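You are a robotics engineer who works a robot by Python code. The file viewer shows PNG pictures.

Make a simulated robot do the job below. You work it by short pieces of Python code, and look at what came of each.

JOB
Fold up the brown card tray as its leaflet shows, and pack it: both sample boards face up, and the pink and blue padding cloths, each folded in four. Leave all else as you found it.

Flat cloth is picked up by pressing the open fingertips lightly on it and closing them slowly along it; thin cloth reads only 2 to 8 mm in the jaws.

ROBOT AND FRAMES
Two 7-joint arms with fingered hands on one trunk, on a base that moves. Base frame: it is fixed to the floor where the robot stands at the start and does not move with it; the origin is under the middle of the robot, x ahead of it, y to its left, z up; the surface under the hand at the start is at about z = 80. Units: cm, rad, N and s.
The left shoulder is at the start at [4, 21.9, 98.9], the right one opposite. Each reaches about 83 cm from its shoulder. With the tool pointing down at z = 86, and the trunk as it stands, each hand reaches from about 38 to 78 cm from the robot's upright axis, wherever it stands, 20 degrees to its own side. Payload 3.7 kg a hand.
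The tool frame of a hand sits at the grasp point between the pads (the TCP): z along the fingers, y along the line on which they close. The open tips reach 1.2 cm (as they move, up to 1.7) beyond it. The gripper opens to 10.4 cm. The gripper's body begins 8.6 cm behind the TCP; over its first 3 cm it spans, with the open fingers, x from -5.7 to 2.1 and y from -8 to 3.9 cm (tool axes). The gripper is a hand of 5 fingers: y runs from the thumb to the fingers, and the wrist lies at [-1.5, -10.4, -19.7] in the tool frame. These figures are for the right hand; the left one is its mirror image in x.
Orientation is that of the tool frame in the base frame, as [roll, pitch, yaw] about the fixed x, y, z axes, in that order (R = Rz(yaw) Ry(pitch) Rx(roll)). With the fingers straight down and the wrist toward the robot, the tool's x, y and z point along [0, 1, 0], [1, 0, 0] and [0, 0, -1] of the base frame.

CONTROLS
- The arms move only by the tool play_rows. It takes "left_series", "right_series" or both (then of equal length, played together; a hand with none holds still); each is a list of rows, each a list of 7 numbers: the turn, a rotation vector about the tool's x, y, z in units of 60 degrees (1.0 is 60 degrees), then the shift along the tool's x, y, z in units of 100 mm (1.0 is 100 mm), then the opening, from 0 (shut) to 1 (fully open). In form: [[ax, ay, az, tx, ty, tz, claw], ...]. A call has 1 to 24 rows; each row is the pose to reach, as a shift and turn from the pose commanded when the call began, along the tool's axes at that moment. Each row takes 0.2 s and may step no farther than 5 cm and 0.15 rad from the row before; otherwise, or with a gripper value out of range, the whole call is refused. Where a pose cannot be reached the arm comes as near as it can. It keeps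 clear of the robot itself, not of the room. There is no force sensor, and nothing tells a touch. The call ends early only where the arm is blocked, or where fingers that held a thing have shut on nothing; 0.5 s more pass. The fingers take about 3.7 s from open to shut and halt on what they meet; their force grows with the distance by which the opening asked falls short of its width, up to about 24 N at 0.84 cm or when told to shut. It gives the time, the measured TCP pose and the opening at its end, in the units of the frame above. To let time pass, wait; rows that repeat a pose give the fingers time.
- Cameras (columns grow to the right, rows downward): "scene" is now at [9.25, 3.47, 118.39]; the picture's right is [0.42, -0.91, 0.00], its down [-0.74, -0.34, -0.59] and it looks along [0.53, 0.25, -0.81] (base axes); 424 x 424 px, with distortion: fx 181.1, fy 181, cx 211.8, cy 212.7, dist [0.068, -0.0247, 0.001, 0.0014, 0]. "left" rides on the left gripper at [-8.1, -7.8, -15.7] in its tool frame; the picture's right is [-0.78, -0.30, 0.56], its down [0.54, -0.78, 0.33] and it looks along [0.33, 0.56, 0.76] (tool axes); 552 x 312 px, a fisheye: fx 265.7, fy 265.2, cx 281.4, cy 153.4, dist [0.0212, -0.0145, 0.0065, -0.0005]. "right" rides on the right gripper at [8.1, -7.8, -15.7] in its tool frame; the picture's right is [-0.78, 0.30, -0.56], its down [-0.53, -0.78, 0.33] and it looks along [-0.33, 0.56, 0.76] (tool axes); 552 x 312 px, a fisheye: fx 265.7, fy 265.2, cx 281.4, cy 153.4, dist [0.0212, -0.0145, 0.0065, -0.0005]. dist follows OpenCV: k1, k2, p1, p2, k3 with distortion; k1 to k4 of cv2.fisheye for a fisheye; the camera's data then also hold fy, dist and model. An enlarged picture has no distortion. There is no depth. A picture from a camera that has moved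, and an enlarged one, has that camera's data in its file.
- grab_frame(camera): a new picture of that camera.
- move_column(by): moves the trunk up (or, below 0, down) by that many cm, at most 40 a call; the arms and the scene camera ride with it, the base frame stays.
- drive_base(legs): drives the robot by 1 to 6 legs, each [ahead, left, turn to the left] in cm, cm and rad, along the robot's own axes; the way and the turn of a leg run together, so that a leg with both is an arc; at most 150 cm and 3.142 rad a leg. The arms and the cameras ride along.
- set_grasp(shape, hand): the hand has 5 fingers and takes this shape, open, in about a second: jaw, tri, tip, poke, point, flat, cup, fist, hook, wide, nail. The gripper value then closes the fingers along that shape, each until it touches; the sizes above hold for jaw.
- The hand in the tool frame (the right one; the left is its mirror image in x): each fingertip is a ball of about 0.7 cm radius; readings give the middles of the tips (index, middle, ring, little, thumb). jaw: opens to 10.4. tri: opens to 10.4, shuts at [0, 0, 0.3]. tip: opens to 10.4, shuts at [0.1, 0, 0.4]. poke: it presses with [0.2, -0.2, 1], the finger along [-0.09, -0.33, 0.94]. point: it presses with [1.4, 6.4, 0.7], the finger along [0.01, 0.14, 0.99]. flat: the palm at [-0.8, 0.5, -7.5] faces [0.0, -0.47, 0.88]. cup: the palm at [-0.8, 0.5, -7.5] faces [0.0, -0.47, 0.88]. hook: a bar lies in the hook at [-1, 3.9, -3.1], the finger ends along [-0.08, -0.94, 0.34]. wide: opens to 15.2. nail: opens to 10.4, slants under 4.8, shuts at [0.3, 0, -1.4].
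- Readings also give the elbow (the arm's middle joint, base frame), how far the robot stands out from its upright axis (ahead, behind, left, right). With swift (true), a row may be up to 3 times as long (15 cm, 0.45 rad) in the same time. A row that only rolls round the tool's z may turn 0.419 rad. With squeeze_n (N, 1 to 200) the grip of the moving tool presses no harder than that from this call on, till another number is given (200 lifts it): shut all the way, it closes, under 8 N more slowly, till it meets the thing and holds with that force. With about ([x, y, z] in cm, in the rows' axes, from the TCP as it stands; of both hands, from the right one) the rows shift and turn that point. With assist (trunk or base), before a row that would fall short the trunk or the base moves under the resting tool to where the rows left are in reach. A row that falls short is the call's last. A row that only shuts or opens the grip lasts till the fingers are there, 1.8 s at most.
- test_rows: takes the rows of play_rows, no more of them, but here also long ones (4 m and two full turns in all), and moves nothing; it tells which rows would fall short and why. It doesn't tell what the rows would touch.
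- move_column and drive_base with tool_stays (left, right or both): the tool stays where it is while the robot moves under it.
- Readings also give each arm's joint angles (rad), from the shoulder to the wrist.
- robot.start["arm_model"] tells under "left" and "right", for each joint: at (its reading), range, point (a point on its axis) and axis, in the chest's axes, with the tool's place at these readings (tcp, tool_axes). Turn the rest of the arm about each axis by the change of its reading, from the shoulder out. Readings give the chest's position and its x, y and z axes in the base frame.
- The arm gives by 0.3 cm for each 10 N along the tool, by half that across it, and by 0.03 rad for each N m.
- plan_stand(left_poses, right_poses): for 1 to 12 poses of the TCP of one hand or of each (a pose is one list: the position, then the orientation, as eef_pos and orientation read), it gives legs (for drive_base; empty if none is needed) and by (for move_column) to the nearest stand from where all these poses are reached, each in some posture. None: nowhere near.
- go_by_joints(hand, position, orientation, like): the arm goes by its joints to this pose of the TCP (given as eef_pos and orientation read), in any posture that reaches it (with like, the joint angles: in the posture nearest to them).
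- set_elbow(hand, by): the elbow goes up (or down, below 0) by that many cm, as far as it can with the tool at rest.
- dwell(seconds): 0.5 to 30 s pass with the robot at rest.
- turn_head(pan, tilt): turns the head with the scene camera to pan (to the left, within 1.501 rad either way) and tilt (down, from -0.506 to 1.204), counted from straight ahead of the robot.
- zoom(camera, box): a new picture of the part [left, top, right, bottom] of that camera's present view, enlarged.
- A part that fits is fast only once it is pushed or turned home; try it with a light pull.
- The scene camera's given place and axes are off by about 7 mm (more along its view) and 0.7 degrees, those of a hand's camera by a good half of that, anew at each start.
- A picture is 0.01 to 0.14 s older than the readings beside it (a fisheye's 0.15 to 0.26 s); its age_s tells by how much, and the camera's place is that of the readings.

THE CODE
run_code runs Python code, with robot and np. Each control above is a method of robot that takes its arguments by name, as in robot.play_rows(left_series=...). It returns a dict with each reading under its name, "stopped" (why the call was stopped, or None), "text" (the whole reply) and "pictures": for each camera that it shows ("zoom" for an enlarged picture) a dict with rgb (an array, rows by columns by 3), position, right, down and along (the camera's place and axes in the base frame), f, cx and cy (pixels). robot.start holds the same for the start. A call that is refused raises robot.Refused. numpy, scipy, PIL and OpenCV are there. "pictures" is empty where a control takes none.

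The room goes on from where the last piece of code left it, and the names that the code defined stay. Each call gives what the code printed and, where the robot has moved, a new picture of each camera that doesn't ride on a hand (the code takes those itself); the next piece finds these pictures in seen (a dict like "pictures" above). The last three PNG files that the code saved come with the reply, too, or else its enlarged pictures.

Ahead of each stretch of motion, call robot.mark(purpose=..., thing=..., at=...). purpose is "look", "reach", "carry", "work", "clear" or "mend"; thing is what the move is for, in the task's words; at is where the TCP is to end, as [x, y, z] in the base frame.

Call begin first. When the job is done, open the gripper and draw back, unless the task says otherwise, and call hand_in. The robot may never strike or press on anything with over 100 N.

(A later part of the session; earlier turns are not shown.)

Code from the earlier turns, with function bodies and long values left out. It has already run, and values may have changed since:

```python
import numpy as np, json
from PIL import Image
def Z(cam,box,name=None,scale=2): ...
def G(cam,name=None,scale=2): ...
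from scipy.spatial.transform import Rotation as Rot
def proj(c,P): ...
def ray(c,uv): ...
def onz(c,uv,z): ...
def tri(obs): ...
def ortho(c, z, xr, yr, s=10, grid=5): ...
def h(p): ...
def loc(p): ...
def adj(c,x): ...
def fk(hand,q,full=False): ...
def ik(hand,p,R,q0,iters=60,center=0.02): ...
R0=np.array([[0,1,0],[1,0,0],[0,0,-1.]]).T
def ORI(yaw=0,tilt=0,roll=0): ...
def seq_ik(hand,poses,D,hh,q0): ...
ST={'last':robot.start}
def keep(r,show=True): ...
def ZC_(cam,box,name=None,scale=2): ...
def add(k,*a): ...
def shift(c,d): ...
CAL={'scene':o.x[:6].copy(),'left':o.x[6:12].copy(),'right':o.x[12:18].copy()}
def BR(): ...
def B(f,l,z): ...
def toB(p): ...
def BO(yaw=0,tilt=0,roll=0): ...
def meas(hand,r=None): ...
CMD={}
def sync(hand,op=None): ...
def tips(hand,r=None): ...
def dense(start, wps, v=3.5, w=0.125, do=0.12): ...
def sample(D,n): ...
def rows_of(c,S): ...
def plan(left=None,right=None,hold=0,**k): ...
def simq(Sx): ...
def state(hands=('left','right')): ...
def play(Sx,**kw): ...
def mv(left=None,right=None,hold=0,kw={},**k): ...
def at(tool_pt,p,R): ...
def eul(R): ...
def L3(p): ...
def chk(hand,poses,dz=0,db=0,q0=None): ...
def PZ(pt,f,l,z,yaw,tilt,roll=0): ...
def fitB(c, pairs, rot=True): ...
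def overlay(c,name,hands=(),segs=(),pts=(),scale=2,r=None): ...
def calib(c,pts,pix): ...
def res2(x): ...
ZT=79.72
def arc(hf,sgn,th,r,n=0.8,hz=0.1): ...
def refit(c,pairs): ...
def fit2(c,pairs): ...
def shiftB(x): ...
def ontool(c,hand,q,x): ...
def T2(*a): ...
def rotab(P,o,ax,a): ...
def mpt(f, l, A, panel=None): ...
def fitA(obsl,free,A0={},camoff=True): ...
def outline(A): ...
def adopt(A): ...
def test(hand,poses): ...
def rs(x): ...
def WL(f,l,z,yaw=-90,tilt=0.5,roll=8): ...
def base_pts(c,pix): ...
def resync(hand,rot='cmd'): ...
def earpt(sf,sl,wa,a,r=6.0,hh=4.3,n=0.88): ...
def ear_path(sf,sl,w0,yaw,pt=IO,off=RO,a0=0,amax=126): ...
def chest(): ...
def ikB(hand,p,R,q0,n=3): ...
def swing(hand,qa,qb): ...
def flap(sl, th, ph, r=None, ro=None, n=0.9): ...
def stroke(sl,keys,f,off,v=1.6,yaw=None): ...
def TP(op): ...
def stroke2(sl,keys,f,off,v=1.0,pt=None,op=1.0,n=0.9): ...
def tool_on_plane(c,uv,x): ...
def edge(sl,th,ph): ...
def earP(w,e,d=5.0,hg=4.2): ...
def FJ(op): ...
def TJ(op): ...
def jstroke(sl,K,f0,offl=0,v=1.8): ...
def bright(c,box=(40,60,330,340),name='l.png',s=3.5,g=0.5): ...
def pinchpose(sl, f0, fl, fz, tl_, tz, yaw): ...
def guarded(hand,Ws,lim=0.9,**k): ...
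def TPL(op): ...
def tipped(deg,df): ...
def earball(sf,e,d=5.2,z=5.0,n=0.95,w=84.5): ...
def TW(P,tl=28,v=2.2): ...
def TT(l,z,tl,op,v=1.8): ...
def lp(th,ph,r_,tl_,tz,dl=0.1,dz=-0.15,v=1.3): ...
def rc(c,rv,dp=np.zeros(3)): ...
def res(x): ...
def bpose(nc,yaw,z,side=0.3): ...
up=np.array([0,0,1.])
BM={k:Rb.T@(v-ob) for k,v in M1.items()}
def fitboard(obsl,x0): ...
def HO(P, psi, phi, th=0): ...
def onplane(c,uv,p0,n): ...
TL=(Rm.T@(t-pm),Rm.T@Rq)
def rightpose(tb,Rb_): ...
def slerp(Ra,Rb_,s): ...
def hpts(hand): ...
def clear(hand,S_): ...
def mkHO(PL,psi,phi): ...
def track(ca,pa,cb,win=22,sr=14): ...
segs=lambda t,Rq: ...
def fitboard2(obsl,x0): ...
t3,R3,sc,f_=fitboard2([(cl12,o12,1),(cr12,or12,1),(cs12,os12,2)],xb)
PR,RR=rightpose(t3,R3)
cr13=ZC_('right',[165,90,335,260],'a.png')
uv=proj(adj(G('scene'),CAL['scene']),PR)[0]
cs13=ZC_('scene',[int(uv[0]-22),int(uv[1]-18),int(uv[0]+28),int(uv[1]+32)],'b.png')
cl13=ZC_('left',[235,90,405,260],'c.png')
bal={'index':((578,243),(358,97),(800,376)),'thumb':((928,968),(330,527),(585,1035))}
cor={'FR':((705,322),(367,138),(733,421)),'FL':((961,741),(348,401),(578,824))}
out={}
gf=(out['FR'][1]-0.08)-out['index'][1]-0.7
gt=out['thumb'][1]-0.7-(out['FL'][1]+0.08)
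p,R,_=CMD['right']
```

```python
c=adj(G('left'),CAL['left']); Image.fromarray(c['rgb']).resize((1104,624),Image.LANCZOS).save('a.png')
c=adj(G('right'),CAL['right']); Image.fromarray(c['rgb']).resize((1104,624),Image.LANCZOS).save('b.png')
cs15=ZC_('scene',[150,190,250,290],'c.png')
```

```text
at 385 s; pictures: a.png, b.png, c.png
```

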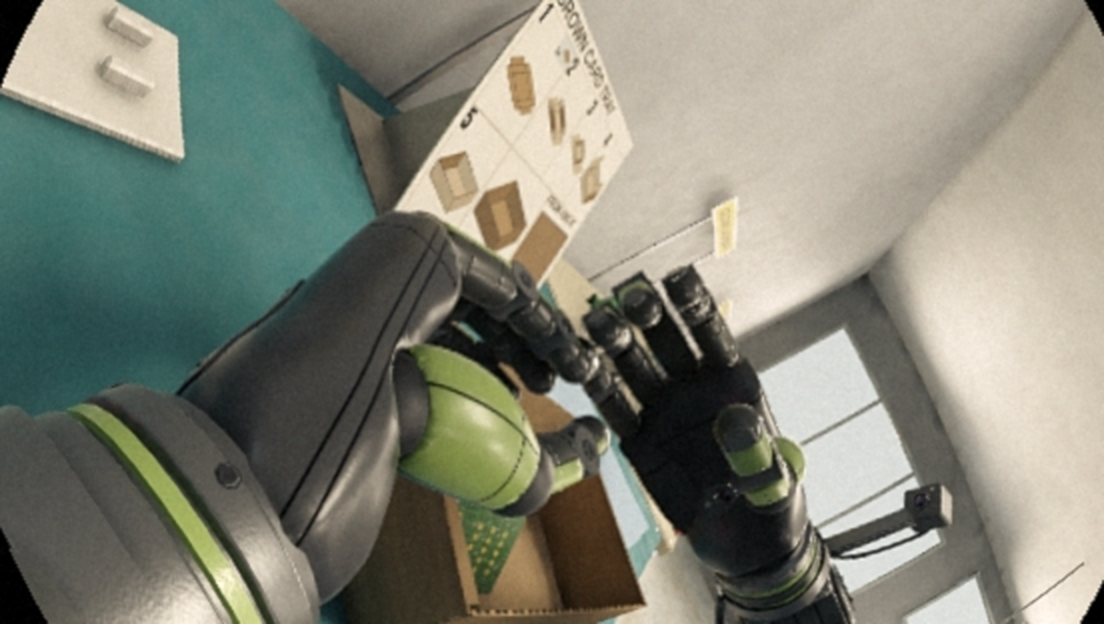

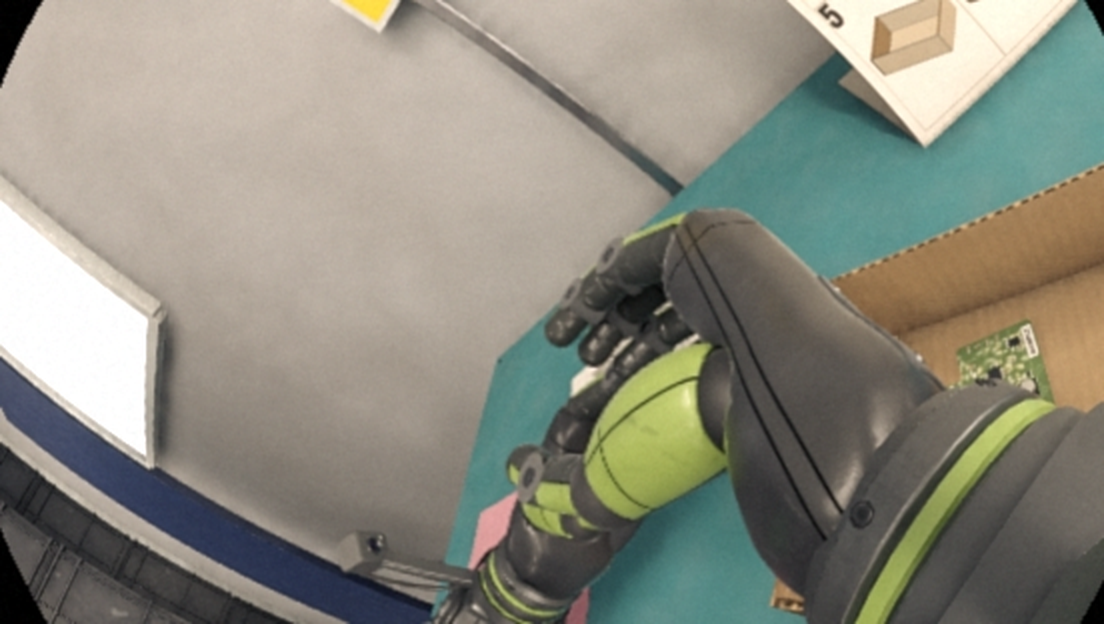

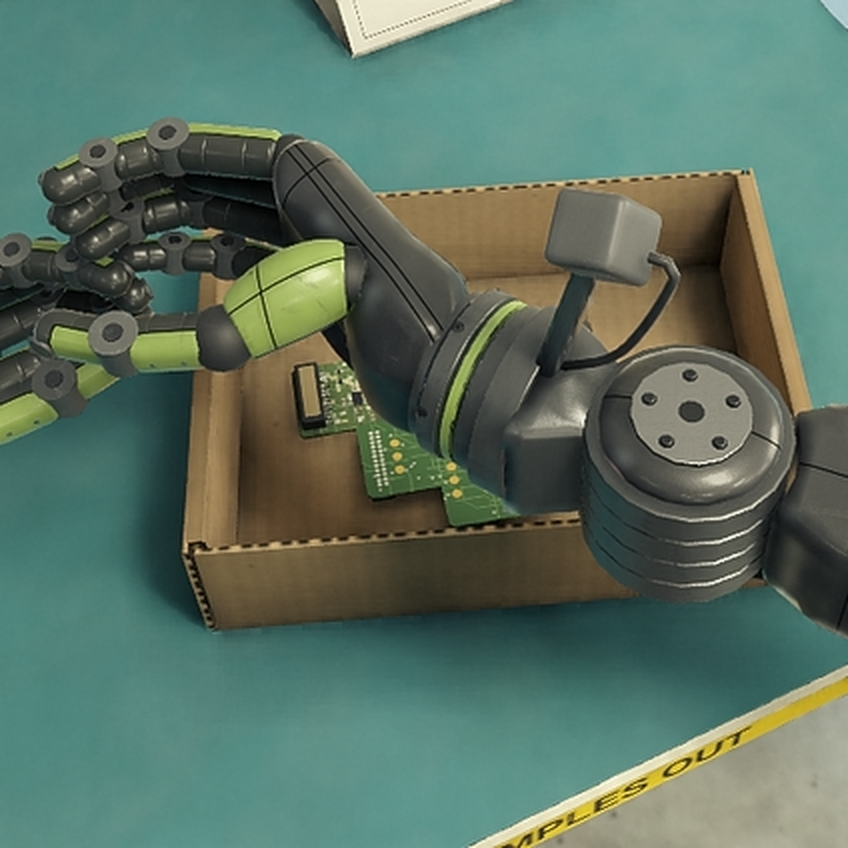

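```python
resync('right',rot='meas'); sync('left',0.2); resync('left',rot='meas')
print(CMD['right'][2])
def ikpath(hand,W):
    Sx=plan(**{hand:W}); simq(Sx); return Sx
p,R,_=CMD['right']
wait=(B(-3,-9,18.5),BO(90,45),0.35)
base=[(p-4*R[:,2],R,0.45),wait,(B(-3,-1.3,11.3),BO(90,45),0.2)]
for nm,W in {'wait':[], 'y90':[(B(-4,0,11),BO(90,0),0.),(B(-5,3,4.7),BO(90,-45),0.)],'y90b':[(B(-4,0,11),BO(90,0),0.),(B(-5,1.5,3.8),BO(90,-55),0.)],
  'y0':[(B(-4,0,11),BO(45,0),0.),(B(-3.5,6,4.7),BO(0,-45),0.)],
  'y-90':[(B(-4,0,11),BO(20,0),0.),(B(-4,3,10),BO(-50,-20),0.),(B(-4.5,6,4.7),BO(-90,-45),0.)],
  'y-90b':[(B(-4,0,11),BO(20,0),0.),(B(-4,3,10),BO(-50,-20),0.),(B(-4.5,5,3.5),BO(-90,-58),0.)],
  'y-60':[(B(-4,0,11),BO(20,0),0.),(B(-4,3,10),BO(-40,-20),0.),(B(-3.5,6,3.8),BO(-65,-55),0.)]}.items():
    print(nm,end=' '); ikpath('right',base+W)
```

```text
right resync [ 0.02  0.05 -0.03]
left resync [ 0.03 -0.1   0.04]
0.45
wait right 18 min margin 0.48 at 14 [ 0.6   0.28 -0.45  1.24  1.87 -1.37 -1.41]
y90 right 31 min margin 0.25 at 30 [ 1.24 -0.12 -1.57  1.05  1.2  -1.57 -0.46]
y90b right 32 min margin 0.16 at 31 [ 1.25 -0.21 -1.67  0.92  1.19 -1.64 -0.48]
y0 right 36 min margin 0.23 at 35 [ 1.18 -0.14 -1.29  0.77  1.16 -1.61  0.78]
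y-90 right 46 min margin 0.03 at 38 [ 0.98  0.19 -1.22  1.46  1.04 -1.58  2.62]
y-90b right 47 min margin 0.03 at 38 [ 0.86  0.3  -1.12  1.5   1.1  -1.4   2.48]
y-60 right 44 min margin 0.06 at 37 [ 1.    0.16 -1.18  1.2   1.24 -1.49  1.95]
at 385 s; pictures: scene
```

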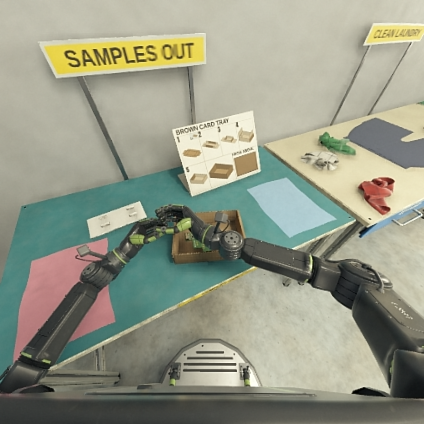

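```python
p,R,_=CMD['right']
wait=(B(-3,-11,18.5),BO(90,45),0.3)
Sx=plan(right=[(p-4*R[:,2],R,0.45,2.5),wait],do=0.055)
tx=robot.test_rows(right_series=rows_of(CMD['right'],Sx['right']))['text']; print(tx[:40],clear('right',Sx['right']))
robot.mark(purpose='mend',thing='sample board 2, fallen into the tray face down: right hand makes room',at=[float(a) for a in wait[0]])
ok=play(Sx); state()
cs16=ZC_('scene',[172,218,222,268],'a.png')
cr16=adj(G('right'),CAL['right']); Image.fromarray(cr16['rgb']).resize((1104,624),Image.LANCZOS).save('b.png')
```

```text
every row is in reach
right fingertips a 5.6
left t 388.3 B [-3.41 14.43 14.2 ] dev [-0.05 -0.   -0.04] rot [0. 0. 0.] w 2.2 q [-0.08  0.55 -0.19  1.71  2.45 -0.57 -0.24]
   tips tool [[-0.6, 1.74, 0.4], [1.11, 1.8, 0.39], [2.86, 1.83, 0.08], [-0.06, -1.82, 0.32]] B [[-1.66, 14.25, 14.86], [-1.58, 13.97, 13.17], [-5.21, 14.01, 14.31]]
right t 388.3 B [ -2.99 -11.23  18.5 ] dev [ 0.01 -0.23  0.  ] rot [ 0.3  -0.06  0.1 ] w 3.13 q [ 0.75  0.61 -0.61  1.3   2.24 -1.38 -1.39]
   tips tool [[0.51, 2.32, 0.42], [-1.09, 2.31, 0.43], [-2.72, 2.41, 0.0], [-0.02, -2.35, 0.23]] B [[-3.51, -9.3, 19.85], [-1.91, -9.29, 19.84], [-2.97, -12.72, 16.67]]
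at 388 s; pictures: scene, a.png, b.png
```

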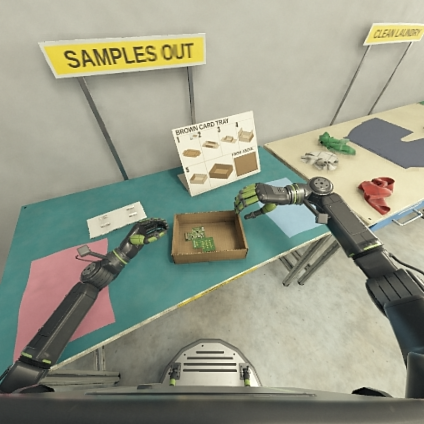

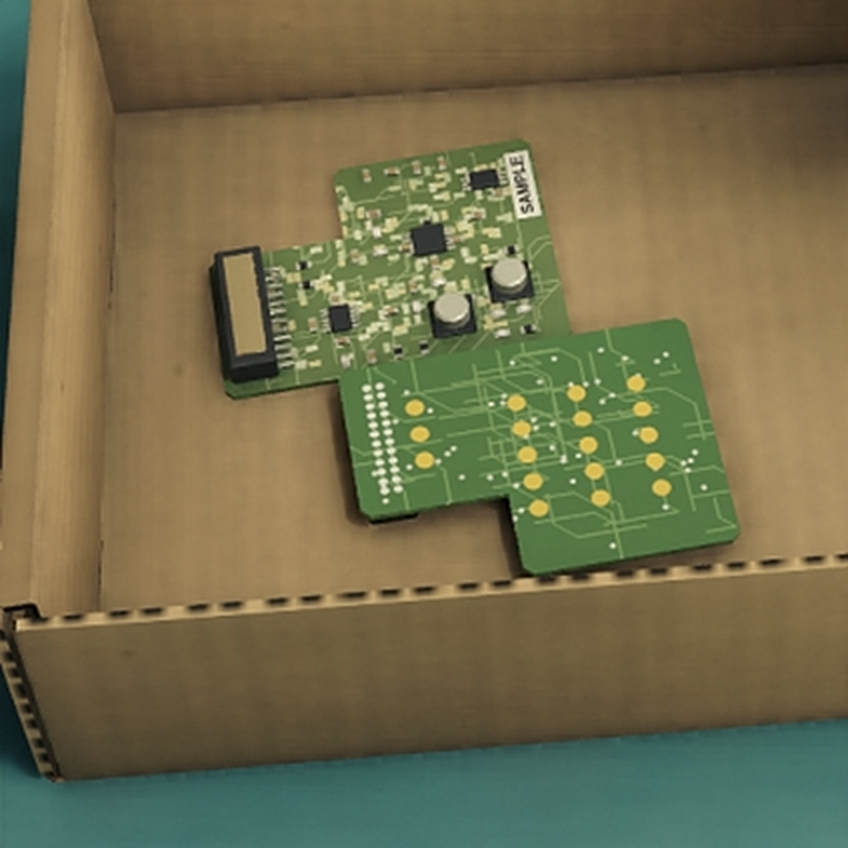

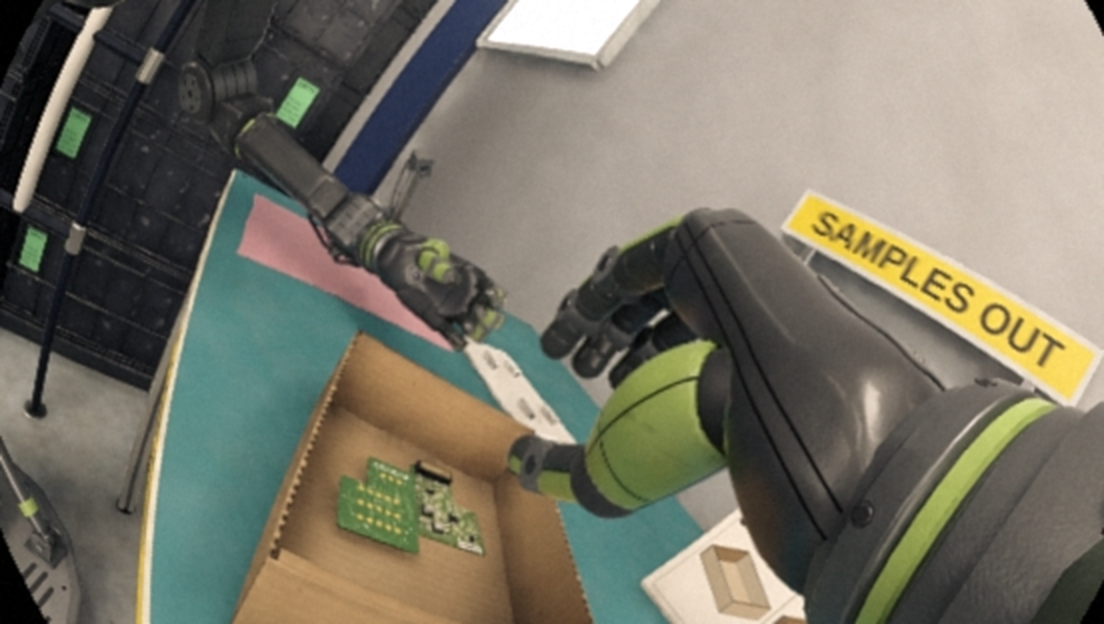

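```python
cr16=ZC_('right',[155,210,255,310],'a.png')
os16={'uNR':(341,375),'uNL':(363,515),'unotchI':(509,494),'unotchO':(526,572),'uFL':(737,539),'uFR':(684,320),'p1':(415,408),'p2':(424,460),'p3':(516,402),'p4':(539,508),'p5':(576,394),'p6':(600,498),'p7':(636,384),'p8':(661,488)}
xi=np.r_[B(-2,6,1.0),Rot.from_matrix(BR()@np.array([[0,-1,0],[-1,0,0],[0,0,-1.]])).as_rotvec()]
t4,R4,e=fitboard([(cs16,os16)],xi); print(toB(t4),BR().T@R4,e)
for k in ('uNR','uNL','unotchI','unotchO','uFL','uFR'): print(k,toB(onz(cs16,h(os16[k]),ZT+0.16+1.08-0.05*BM[k][0])))
for k,(uv,z) in {'NR':((228,392),.32),'FL':((524,140),.32),'cap1':((451,308),.95),'cap2':((508,272),.95),'floorFL':((116,112),.16),'floorF':((846,64),.16),'rimNL':((22,619),6.9),'rimN':((846,557),6.9)}.items(): print(k,toB(onz(cs16,h(uv),ZT+z)))
```

```text
[-2.59  5.92  1.68] [[ 0.1  -0.99 -0.01]
 [-0.99 -0.1   0.  ]
 [-0.    0.01 -1.  ]] 1.8630481863104364
uNR [-0.53  6.21  1.24]
uNL [-4.22  5.79  1.24]
unotchI [-3.88  2.53  1.08]
unotchO [-5.86  2.26  1.08]
uFL [-5.32 -2.45  0.84]
uFR [ 0.55 -1.8   0.85]
NR [-0.17  8.89  0.32]
FL [6.53 1.64 0.32]
cap1 [1.29 3.63 0.95]
cap2 [2.19 2.24 0.95]
floorFL [ 8.41 11.76  0.16]
floorF [ 8.35 -6.63  0.16]
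rimNL [-9.28 12.15  6.9 ]
rimN [-9.33 -4.12  6.9 ]
at 388 s; pictures: a.png
```

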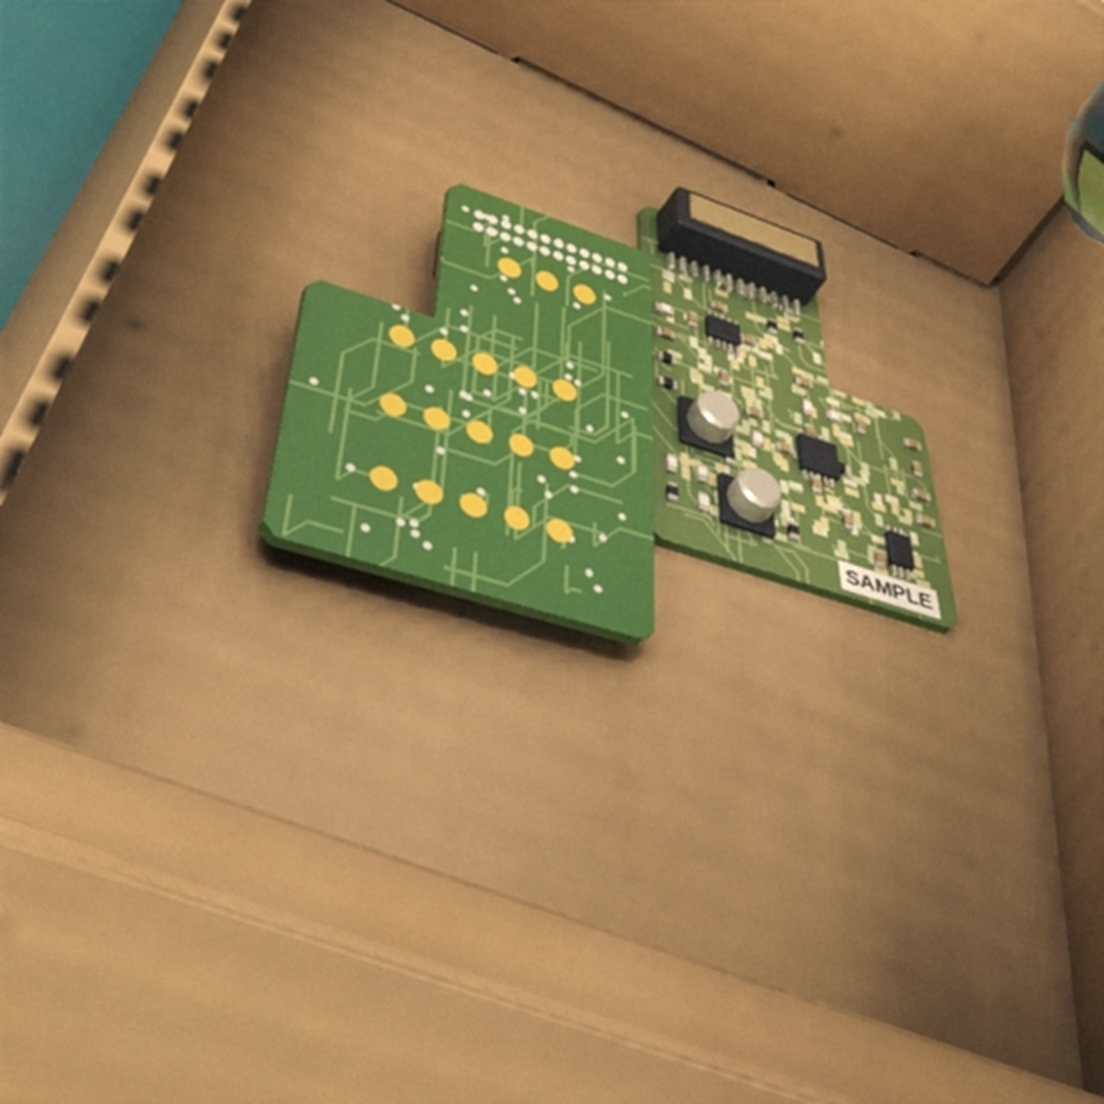

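```python
or16={'uNL':(451,187),'unotchI':(437,316),'unotchO':(311,283),'uFL':(263,530),'uFR':(646,636),'p1':(584,294),'p2':(510,268),'p3':(565,390),'p4':(401,335),'p5':(562,458),'p6':(392,404),'p7':(560,531),'p8':(383,478)}
t4,R4,e=fitboard([(cr16,or16)],xi); print(toB(t4),BR().T@R4,e)
t4,R4,e=fitboard([(cr16,or16),(cs16,os16)],xi); print(toB(t4),BR().T@R4,e)
for k in ('uNL','unotchI','unotchO','uFL','uFR'): print(k,toB(onz(cr16,h(or16[k]),ZT+0.16+1.08-0.05*BM[k][0])))
for k,(uv,z) in {'NR':((645,211),.32),'FL':((953,622),.32),'cap1':((713,412),.95),'conn':((680,188),1.2),'floorFL':((995,286),.16)}.items(): print(k,toB(onz(cr16,h(uv),ZT+z)))
```

```text
[-1.83  5.49  1.4 ] [[ 0.13 -0.99  0.  ]
 [-0.99 -0.13  0.03]
 [-0.03 -0.   -1.  ]] 1.8449179852930229
[-1.82  5.98  0.95] [[ 0.13 -0.99  0.  ]
 [-0.99 -0.13  0.04]
 [-0.03 -0.01 -1.  ]] 9.698031892137237
uNL [-3.73  5.62  1.24]
unotchI [-3.31  2.66  1.08]
unotchO [-5.34  2.15  1.08]
uFL [-4.73 -2.44  0.84]
uFR [ 1.1  -1.57  0.85]
NR [0.31 8.95 0.32]
FL [7.14 2.02 0.32]
cap1 [1.81 3.54 0.95]
conn [0.53 8.75 1.2 ]
floorFL [ 8.88 12.51  0.16]
at 388 s; pictures: none, as the robot has not moved
```

```python
Rd=BO(97.5,0); endc=B(-1.9,5.95,1.5)
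P1=endc+1.15*Rd[:,0]+(1.35-5.7)*Rd[:,1]
P2=P1+BR()@np.array([-0.8,-7.1,0]); print(toB(P1),toB(P2))
Sx=plan(right=[(P1+9*up+BR()@[0,-1.5,0],BO(96,8),0.95),(P1+2.6*up,Rd,0.95,2.8)],do=0.055); simq(Sx)
tx=robot.test_rows(right_series=rows_of(CMD['right'],Sx['right']+[(P1,Rd,.95),((P1+P2)/2,Rd,.95),(P2,Rd,.95)]))['text']; print(tx[:40])
robot.mark(purpose='mend',thing='sample board 2: draw it clear of board 1',at=[float(a) for a in P2])
ok=play(Sx); state(('right',))
cr17=ZC_('right',[150,90,330,270]); overlay(cr17,'a.png',hands=('right',),pts=[t_-2.6*up-0.3*up for t_ in tips('right')])
```

```text
[-2.47  1.49  1.5 ] [-3.27 -5.61  1.5 ]
right 15 min margin 0.61 at 0 [ 0.99  0.25 -1.13  1.22  1.5  -1.25 -1.04]
every row is in reach
right fingertips a
right t 391.9 B [-2.52  1.48  4.09] dev [-0.05 -0.01 -0.01] rot [-0.2  -0.03 -0.01] w 9.57 q [ 1.    0.27 -1.16  1.24  1.52 -1.24 -1.03]
   tips tool [[0.66, 5.4, 0.38], [-1.09, 5.72, 0.4], [-2.72, 5.7, -0.01], [-0.02, -5.63, 0.24]] B [[-3.88, 6.74, 3.69], [-2.19, 7.29, 3.67], [-1.77, -4.1, 3.87]]
at 392 s; pictures: scene, a.png
```

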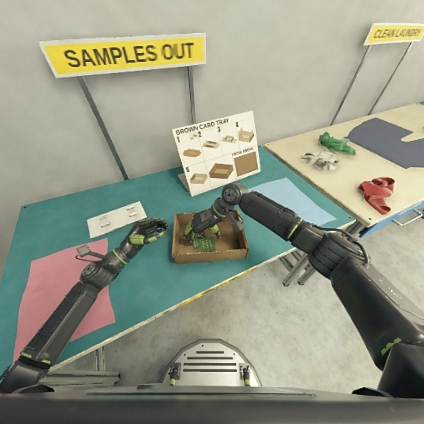

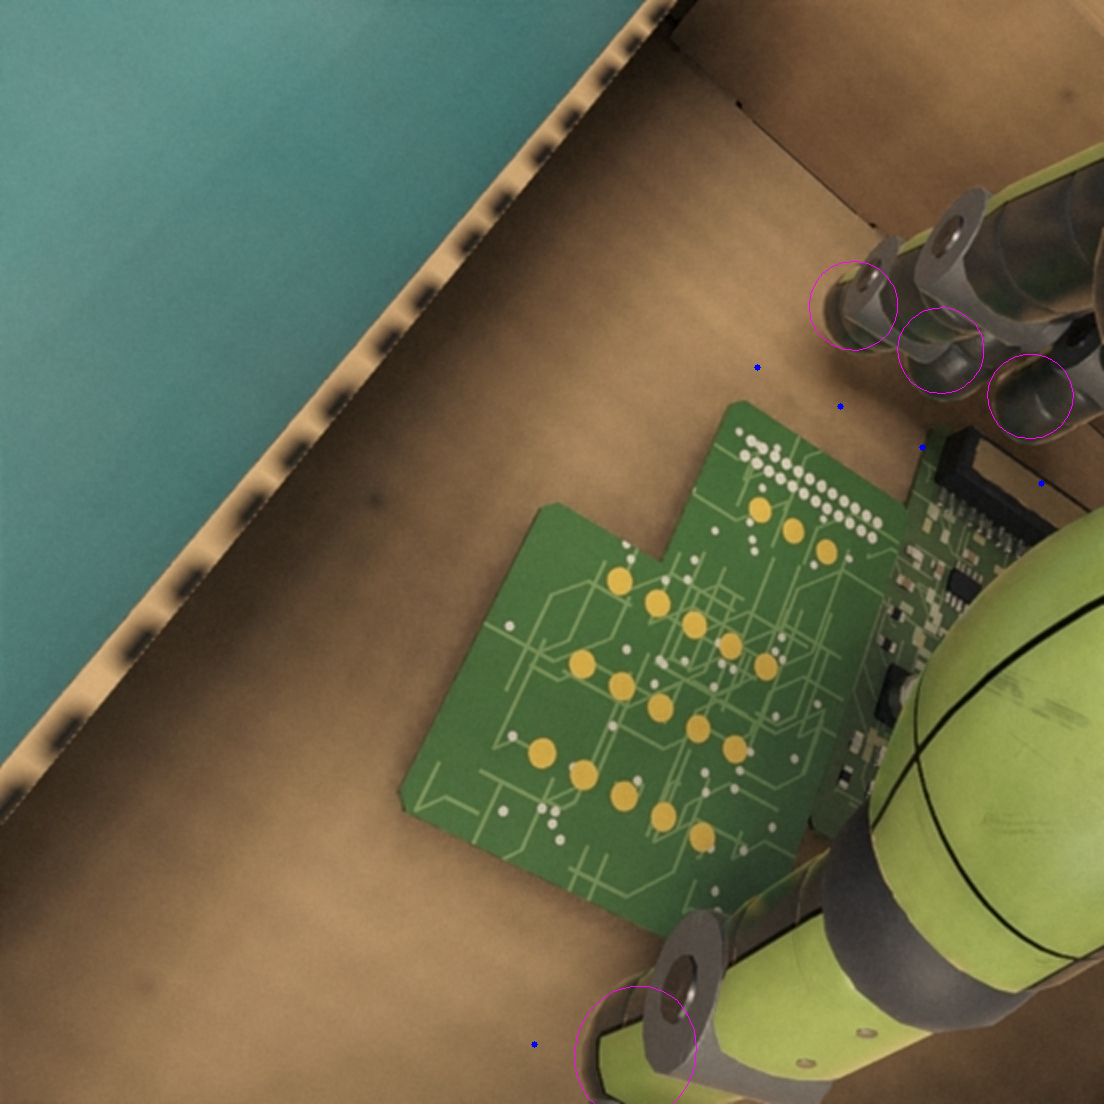

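```python
P1=P1+BR()@[-0.2,0,0]; P2=P1+BR()@np.array([-0.7,-7.0,0])
ok=mv(right=[(P1,Rd,0.95,1.4),(P1+0.15*(P2-P1),Rd,0.95,0.8),(P2,Rd,0.95,1.2),(P2+BR()@[0,0.5,0.4],Rd,0.95,0.8),(P2+BR()@[0,0.7,5.0],Rd,0.95,2.2)])
cr18=ZC_('right',[150,110,330,290],'a.png')
cs18=ZC_('scene',[178,205,248,275],'b.png')
```

```text
right t 395.6 B [-3.38 -4.84  6.46] dev [-0.   -0.03 -0.04] rot [-0.11  0.1  -0.01] w 9.54 q [ 1.    0.44 -1.11  1.38  1.58 -1.3  -1.05]
   tips tool [[0.59, 5.56, 0.38], [-1.11, 5.56, 0.45], [-2.72, 5.7, -0.01], [-0.02, -5.63, 0.24]] B [[-4.69, 0.6, 6.07], [-3.0, 0.82, 6.0], [-2.62, -10.42, 6.23]]
at 396 s; pictures: scene, a.png, b.png
```

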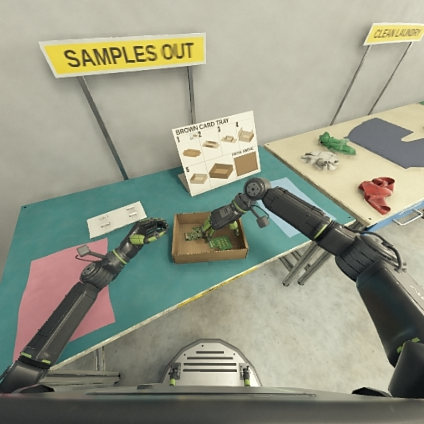

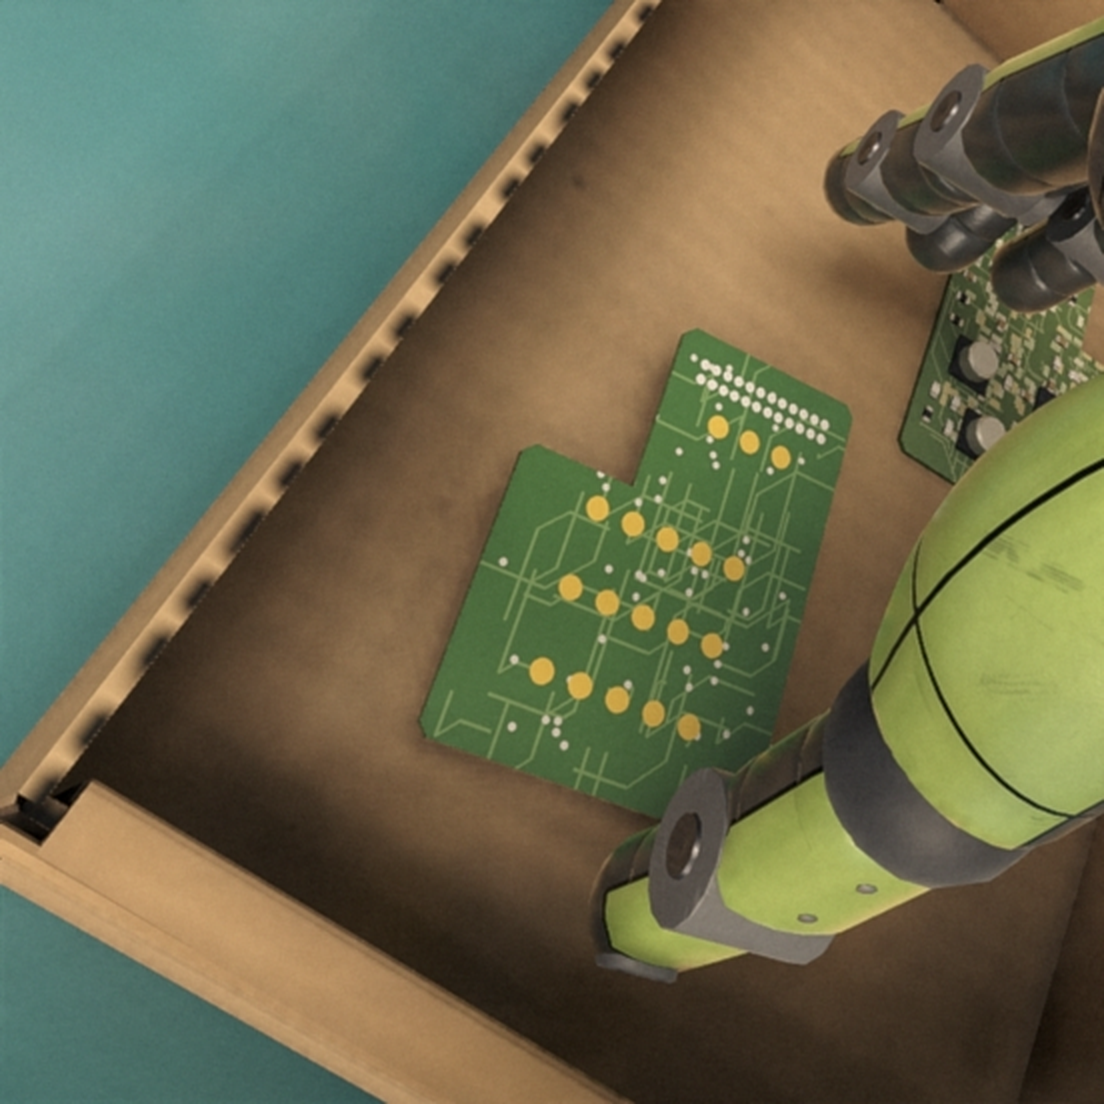

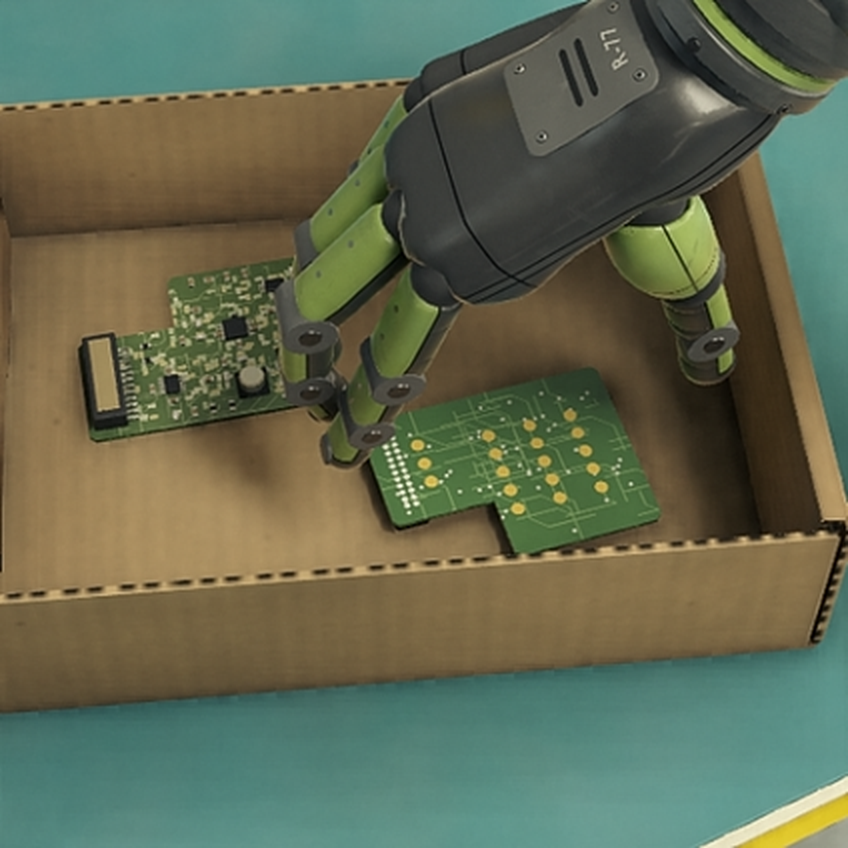

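```python
or18={'uNL':(689,331),'uNR':(849,408),'unotchI':(634,484),'unotchO':(530,446),'uFL':(421,728),'p1':(781,457),'p2':(718,427),'p3':(734,568),'p4':(597,508),'p5':(712,645),'p6':(570,587),'p7':(689,727),'p8':(542,671)}
for k in ('uNR','uNL','unotchI','unotchO','uFL'): print(k,toB(onz(cr18,h(or18[k]),ZT+0.16+1.08-0.05*BM[k][0])))
def pickpose(c,o,z0,zt):
    a_=onz(c,h(o['uNR']),z0); b_=onz(c,h(o['uNL']),z0); c_=onz(c,h(o['p3']),z0-0.19); d_=onz(c,h(o['p7']),z0-0.33); e_=onz(c,h(o['uFL']),z0-0.4); f_=onz(c,h(o['unotchO']),z0-0.17)
    u=(e_-f_)+(d_-c_); u[2]=0; u/=np.linalg.norm(u); v=np.array([u[1],-u[0],0])
    return np.r_[((a_+b_)/2+1.7*u)[:2],zt],ORI(np.degrees(np.arctan2(-v[1],-v[0])),0)
pk=pickpose(cr18,or18,ZT+1.24,ZT+0.16+1.0); print(toB(pk[0]),np.degrees(np.arctan2(*(BR().T@pk[1][:,1])[[1,0]])))
RELP=(np.array([6.35,1.9,-0.13]),np.array([[0,0,-1],[1,0,0],[0,-1,0.]]))
def mkHO2(f,l,z,psi,phi):
    PL=B(f,l,z); RL=BR()@Rot.from_euler('ZYX',[psi,0,-phi],degrees=True).as_matrix()@R0
    tb=PL+RL@np.array([1.5,-0.1,0.2]); Rb_=RL@TL[1]
    return PL,RL,tb+Rb_@RELP[0],Rb_@RELP[1]
pl_,Rl_,_=CMD['left']
WLp=[(B(-3,8,14),slerp(Rl_,pk[1],0.55),0.45),(pk[0]+9*up+BR()@[0,1.5,0],slerp(Rl_,pk[1],0.92),0.56),(pk[0]+3*up,pk[1],0.56,2.5)]
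for a in ((-2,3,9,0,45),(-2,3,9,-10,45),(-2,3,9,0,60)):
    PL,RL,PR,RR=mkHO2(*a); print(a,toB(PR))
    Sl=plan(left=WLp+[(pk[0],pk[1],0.3),(pk[0]+3*up,pk[1],0.3),(PL,RL,0.3)],do=0.055); simq(Sl)
    Sx=plan(right=[(B(-3,-7,11),BO(95,5),0.8),(B(-2,-19,20),RR,0.35),(PR-5*RR[:,2],RR,0.3),(PR,RR,0.3)],do=0.055); simq(Sx)
```

```text
uNR [-0.91  0.19  1.24]
uNL [-4.46 -0.74  1.24]
unotchI [-3.83 -3.74  1.08]
unotchO [-5.72 -4.33  1.08]
uFL [-4.69 -8.87  0.84]
[-2.3  -1.93  1.16] 13.049894193854481
(-2, 3, 9, 0, 45) [-3.96 -0.72 12.16]
left 28 min margin -1.00 at 6 [ 1.77  0.51 -2.53  1.96  2.83  0.63  0.13]
right 17 min margin 0.37 at 10 [ 0.57  0.31 -0.48  1.3   1.96 -1.3  -1.39]
(-2, 3, 9, -10, 45) [-4.58 -0.32 12.16]
left 28 min margin -1.00 at 6 [ 1.73  0.59 -2.46  1.87  2.63  0.38  0.14]
right 17 min margin 0.58 at 10 [ 0.42  0.34 -0.43  1.52  1.86 -1.11 -1.28]
(-2, 3, 9, 0, 60) [-3.96  0.23 13.01]
left 30 min margin -1.00 at 6 [ 1.44  0.74 -2.21  1.88  2.44  0.51  0.27]
right 18 min margin 0.47 at 10 [ 0.72  0.42 -0.72  1.45  1.84 -1.17 -1.15]
at 396 s; pictures: none, as the robot has not moved
```

```python
print([ (j['range']) for j in robot.start['arm_model']['left']['joints']] if 'joints' in robot.start['arm_model']['left'] else robot.start['arm_model']['left'])
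Sl=plan(left=WLp+[(pk[0],pk[1],0.3)],do=0.055)
print(len(Sl['left']),robot.test_rows(left_series=rows_of(CMD['left'],Sl['left'][:24]))['text'][:700])
def simq2(hand,S_,dx=0,dy=0,dh=0,dz=0,q0=None,verbose=False):
    r=ST['last']; cp=np.array(r['chest position']); cR=np.array(r['chest axes']).T
    if abs(np.arctan2(cR[1,0],cR[0,0])-r['robot x, y, heading'][2])>0.05: cR=cR.T
    cp=cp+cR@[dx,dy,dz]; cR=Rot.from_euler('z',dh).as_matrix()@cR
    q=np.array(r[hand+'_joint angles'] if q0 is None else q0); ms=[]; Q=[]
    p,R,_=S_[0]; q,*_=ik(hand,cR.T@(p-cp),cR.T@R,q,iters=40,center=0.01)
    for p,R,op in S_:
        q,ep,er,m=ik(hand,cR.T@(p-cp),cR.T@R,q,iters=16,center=0.01); ms.append(m if ep<.3 and er<.02 else -1); Q.append(q.copy())
        if verbose: print(q.round(2),round(ms[-1],2))
    return round(min(ms),2),int(np.argmin(ms)),Q[int(np.argmin(ms))].round(2),Q[-1].round(2)
print(simq2('left',Sl['left'],verbose=True))
```

```text
{'at': [1.49103, 1.29469, -0.78819, 1.8949, 1.4186, -1.70623, 0.51086], 'range': [[-1.15192, 2.96706], [-0.40143, 2.56563], [-2.56563, 2.56563], [0.03491, 2.51327], [-2.86234, 2.86234], [-2.00713, 2.00713], [-3.00197, 3.00197]], 'point': [[3.85, 14.9, 0.09], [3.85, 21.75, 0.1], [6.43, 30.91, -0.09], [13.94, 51.88, 0.77], [20.64, 48.99, 6.97], [32.79, 39.22, 19.36], [36.09, 39.26, 14.95]], 'axis': [[0.0, -1.0, -0.0016], [0.0782, -0.0016, 0.9969], [-0.2719, -0.9621, 0.0198], [0.6209, -0.1911, -0.7602], [-0.6103, 0.4907, -0.6219], [-0.392, -0.8693, -0.3012], [-0.5996, -0.0069, 0.8002]], 'slides': [False, False, False, False, False, False, False], 'tcp': [43.18, 37.89, -0.41], 'tool_axes': [[0.0009, 1.0, 0.0092], [1.0, -0.0008, -0.0027], [-0.0027, 0.0092, -1.0]]}
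21 left hand would fall short: row 8, 9, 10, 11, 12, 13, 14, 15, 16, 17, 18, 19, 20, 21 (row 8: joint 3, 5 at its end (1 is at the shoulder); short by 0.6 cm and 0.087 rad; another posture of the arm reaches the last pose; with assist the robot looks for a place from which the rows are in reach)
left fingertips at the last pose, as now bent (base frame): [[37.5, 16.4, 80.5], [37.7, 18.1, 80.5], [37.9, 19.8, 80.9], [38.2, 21.3, 82.1], [34.0, 17.4, 80.6]]
[-0.1   0.45 -0.07  1.79  1.98 -0.61  0.1 ] 0.7
[-0.08  0.56 -0.16  1.87  1.8  -0.49  0.29] 0.62
[-0.02  0.7  -0.29  1.94  1.51 -0.38  0.62] 0.54
[ 0.03  0.73 -0.33  2.01  1.13 -0.45  0.97] 0.47
[ 0.06  0.67 -0.31  2.07  0.9  -0.62  1.12] 0.42
[ 0.12  0.63 -0.33  2.12  0.74 -0.8   1.2 ] 0.37
[ 0.19  0.6  -0.38  2.15  0.62 -0.97  1.25] 0.33
[ 0.28  0.56 -0.45  2.17  0.52 -1.14  1.29] 0.31
[ 0.37  0.51 -0.55  2.15  0.42 -1.29  1.31] 0.33
[ 0.47  0.44 -0.66  2.12  0.33 -1.43  1.33] 0.36
[ 0.56  0.37 -0.76  2.06  0.26 -1.56  1.34] 0.42
[ 0.64  0.3  -0.86  1.98  0.21 -1.67  1.34] 0.31
[ 0.72  0.22 -0.96  1.88  0.17 -1.76  1.35] 0.22
[ 0.76  0.17 -1.03  1.79  0.15 -1.79  1.36] 0.19
[ 0.77  0.14 -1.09  1.71  0.12 -1.77  1.38] 0.21
[ 0.77  0.11 -1.15  1.62  0.1  -1.75  1.39] 0.23
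[ 0.77  0.11 -1.16  1.61  0.11 -1.74  1.41] 0.24
[ 0.77  0.12 -1.18  1.6   0.11 -1.72  1.42] 0.26
[ 0.77  0.12 -1.19  1.58  0.11 -1.7   1.43] 0.27
[ 0.77  0.12 -1.2   1.57  0.11 -1.69  1.44] 0.29
[ 0.77  0.12 -1.21  1.56  0.11 -1.67  1.45] 0.3
(np.float64(0.19), 13, array([ 0.76,  0.17, -1.03,  1.79,  0.15, -1.79,  1.36]), array([ 0.77,  0.12, -1.21,  1.56,  0.11, -1.67,  1.45]))
at 396 s; pictures: scene
```

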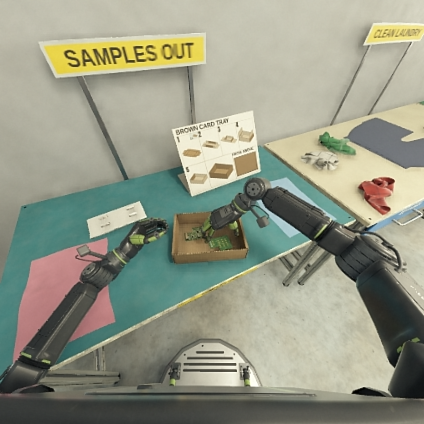

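```python
def RLf(psi,phi): return BR()@Rot.from_euler('ZYX',[psi,0,-phi],degrees=True).as_matrix()@R0
PL,RL,PR,RR=mkHO2(-2,3,9,-10,45)
for psi,phi in ((-15,55),(-30,55),(-40,45)):
    WLp=[(B(-2,11,13.5),RLf(psi,phi),0.45),(B(-2,2,10.5),RLf(psi*0.4,12),0.56),(pk[0]+5*up,pk[1],0.56,2.5),(pk[0]+3*up,pk[1],0.56,2.5)]
    Sl=plan(left=WLp,do=0.055); S_=Sl['left']
    print(psi,phi,len(S_),clear('left',S_[:-5]),robot.test_rows(left_series=rows_of(CMD['left'],S_[:21]+[(pk[0],pk[1],.3),(pk[0]+3*up,pk[1],.3),(PL,RL,.3)]))['text'][:150].split('\n')[0])
    simq(Sl)
```

```text
-15 55 17 1.7 every row is in reach
left 17 min margin 0.22 at 15 [ 0.89  0.15 -1.3   1.62  0.25 -1.73  1.53]
-30 55 19 1.6 every row is in reach
left 19 min margin 0.21 at 17 [ 0.86  0.14 -1.26  1.62  0.21 -1.74  1.5 ]
-40 45 21 1.3 every row is in reach
left 21 min margin 0.21 at 19 [ 0.85  0.14 -1.25  1.62  0.2  -1.74  1.49]
at 396 s; pictures: scene
```

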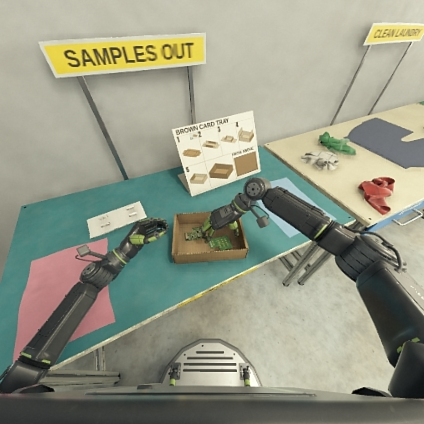

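```python
def both(**S):
    n=max(len(s) for s in S.values()); return {k:list(s)+[s[-1]]*(n-len(s)) for k,s in S.items()}
psi,phi=-20,55
WLp=[(B(-2,11,13.5),RLf(psi,phi),0.45),(B(-2,2,10.5),RLf(psi*0.4,12),0.56),(pk[0]+5*up,pk[1],0.56,2.5),(pk[0]+3*up,pk[1],0.56,2.5)]
Sl=plan(left=WLp,do=0.055)['left']
Sr=plan(right=[(B(-3.2,-5.5,10.5),BO(96,3),0.85),(B(-3,-20,21),RR,0.35)],do=0.055)['right']
Sx=both(left=Sl,right=Sr); print(len(Sl),len(Sr))
print([round(float(np.min(np.linalg.norm((a[0]+hpts('left')@a[1].T)[:,None]-(b[0]+hpts('right')@b[1].T)[None],axis=2))),1) for a,b in zip(Sx['left'],Sx['right'])])
tx=robot.test_rows(**{hd+'_series':rows_of(CMD[hd],S_) for hd,S_ in Sx.items()})['text']; print(tx[:60])
if tx.startswith('every'):
    robot.mark(purpose='mend',thing='sample board 2: pinch its narrow end',at=[float(a) for a in pk[0]])
    ok=play(Sx); state()
    cl19=ZC_('left',[235,110,405,280],'a.png')
```

```text
18 11
[11.4, 11.6, 12.7, 13.8, 14.5, 15.5, 16.9, 18.2, 19.6, 21.1, 22.1, 20.2, 16.8, 13.5, 10.4, 7.6, 5.6, 6.6]
every row is in reach
left fingertips at the last pose, as n
left t 400.2 B [-2.33 -2.01  4.16] dev [-0.02 -0.08  0.  ] rot [-0.01  0.03 -0.07] w 5.77 q [ 0.95  0.17 -1.36  1.63  0.31 -1.72  1.59]
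   tips tool [[-0.66, 3.6, 0.38], [1.13, 3.53, 0.45], [2.77, 3.74, 0.0], [0.12, -3.67, 0.3]] B [[1.33, -1.85, 3.78], [0.86, -0.12, 3.71], [-5.93, -2.72, 3.86]]
right t 400.2 B [ -3.02 -20.09  20.9 ] dev [-0.02 -0.09 -0.1 ] rot [-0.1   0.13 -0.08] w 3.6 q [ 0.67  0.82 -0.52  1.35  2.4  -1.31 -1.39]
   tips tool [[0.66, 2.49, 0.37], [-1.16, 2.49, 0.36], [-2.72, 2.58, -0.05], [0.03, -2.54, 0.29]] B [[-3.25, -18.08, 22.53], [-1.46, -18.43, 22.49], [-3.39, -21.52, 18.81]]
at 400 s; pictures: scene, a.png
```

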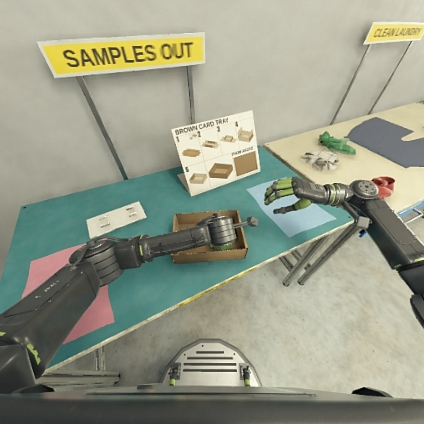

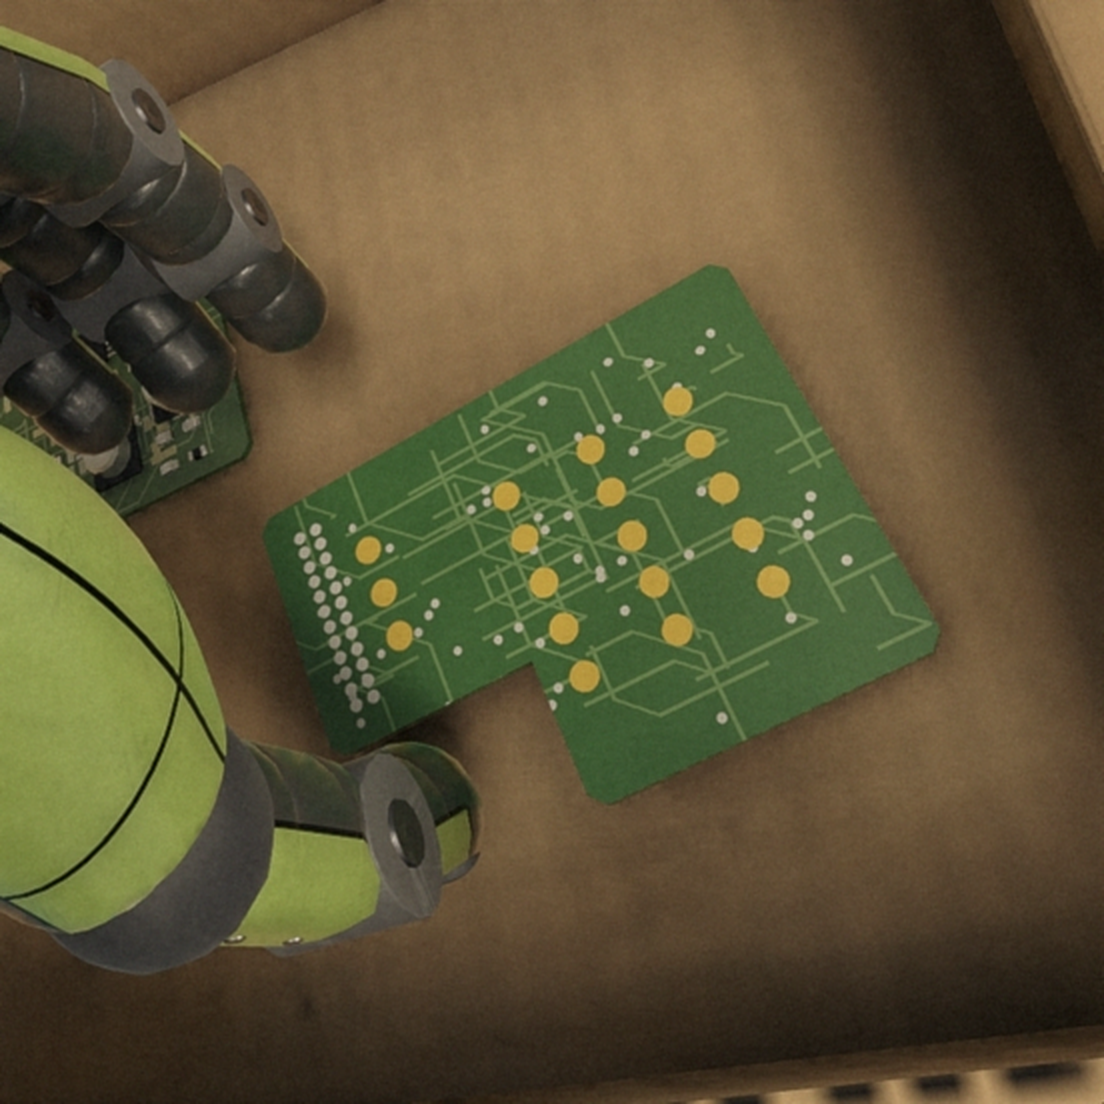

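```python
o19={'uNR':(265,527),'uNL':(338,752),'unotchI':(533,663),'unotchO':(600,800),'uFL':(936,640),'uFR':(716,266),'p1':(368,550),'p2':(399,635),'p3':(506,495),'p4':(584,677),'p5':(590,450),'p6':(676,630),'p7':(678,402),'p8':(773,581)}
pk=pickpose(cl19,o19,ZT+1.19,ZT+0.16+0.98); print(toB(pk[0]),np.degrees(np.arctan2(*(BR().T@pk[1][:,1])[[1,0]])))
assert np.linalg.norm((pk[0]-CMD['left'][0])[:2])<0.9
ok=mv(left=[(pk[0]+1.2*up,pk[1],0.56,1.5),(pk[0],pk[1],0.56,0.6)],hold=1)
dz=(meas('left')[0]-pk[0])[2]; print(dz)
if dz<0.08: ok=mv(left=[(pk[0]-0.2*up,pk[1],0.56,0.6)],hold=1)
cl=ZC_('left',[215,90,385,260],'a.png')
```

```text
[-2.43 -1.44  1.14] 12.532164656924747
left t 401.7 B [-2.43 -1.5   1.38] dev [ 0.   -0.06  0.24] rot [ 0.02 -0.09 -0.18] w 5.77 q [ 0.91  0.18 -1.39  1.59  0.27 -1.65  1.6 ]
   tips tool [[-0.66, 3.6, 0.38], [1.11, 3.53, 0.43], [2.77, 3.74, 0.0], [0.12, -3.67, 0.3]] B [[1.23, -1.37, 1.01], [0.79, 0.34, 0.96], [-6.04, -2.16, 1.07]]
0.23999999999999488
at 402 s; pictures: scene, a.png
```

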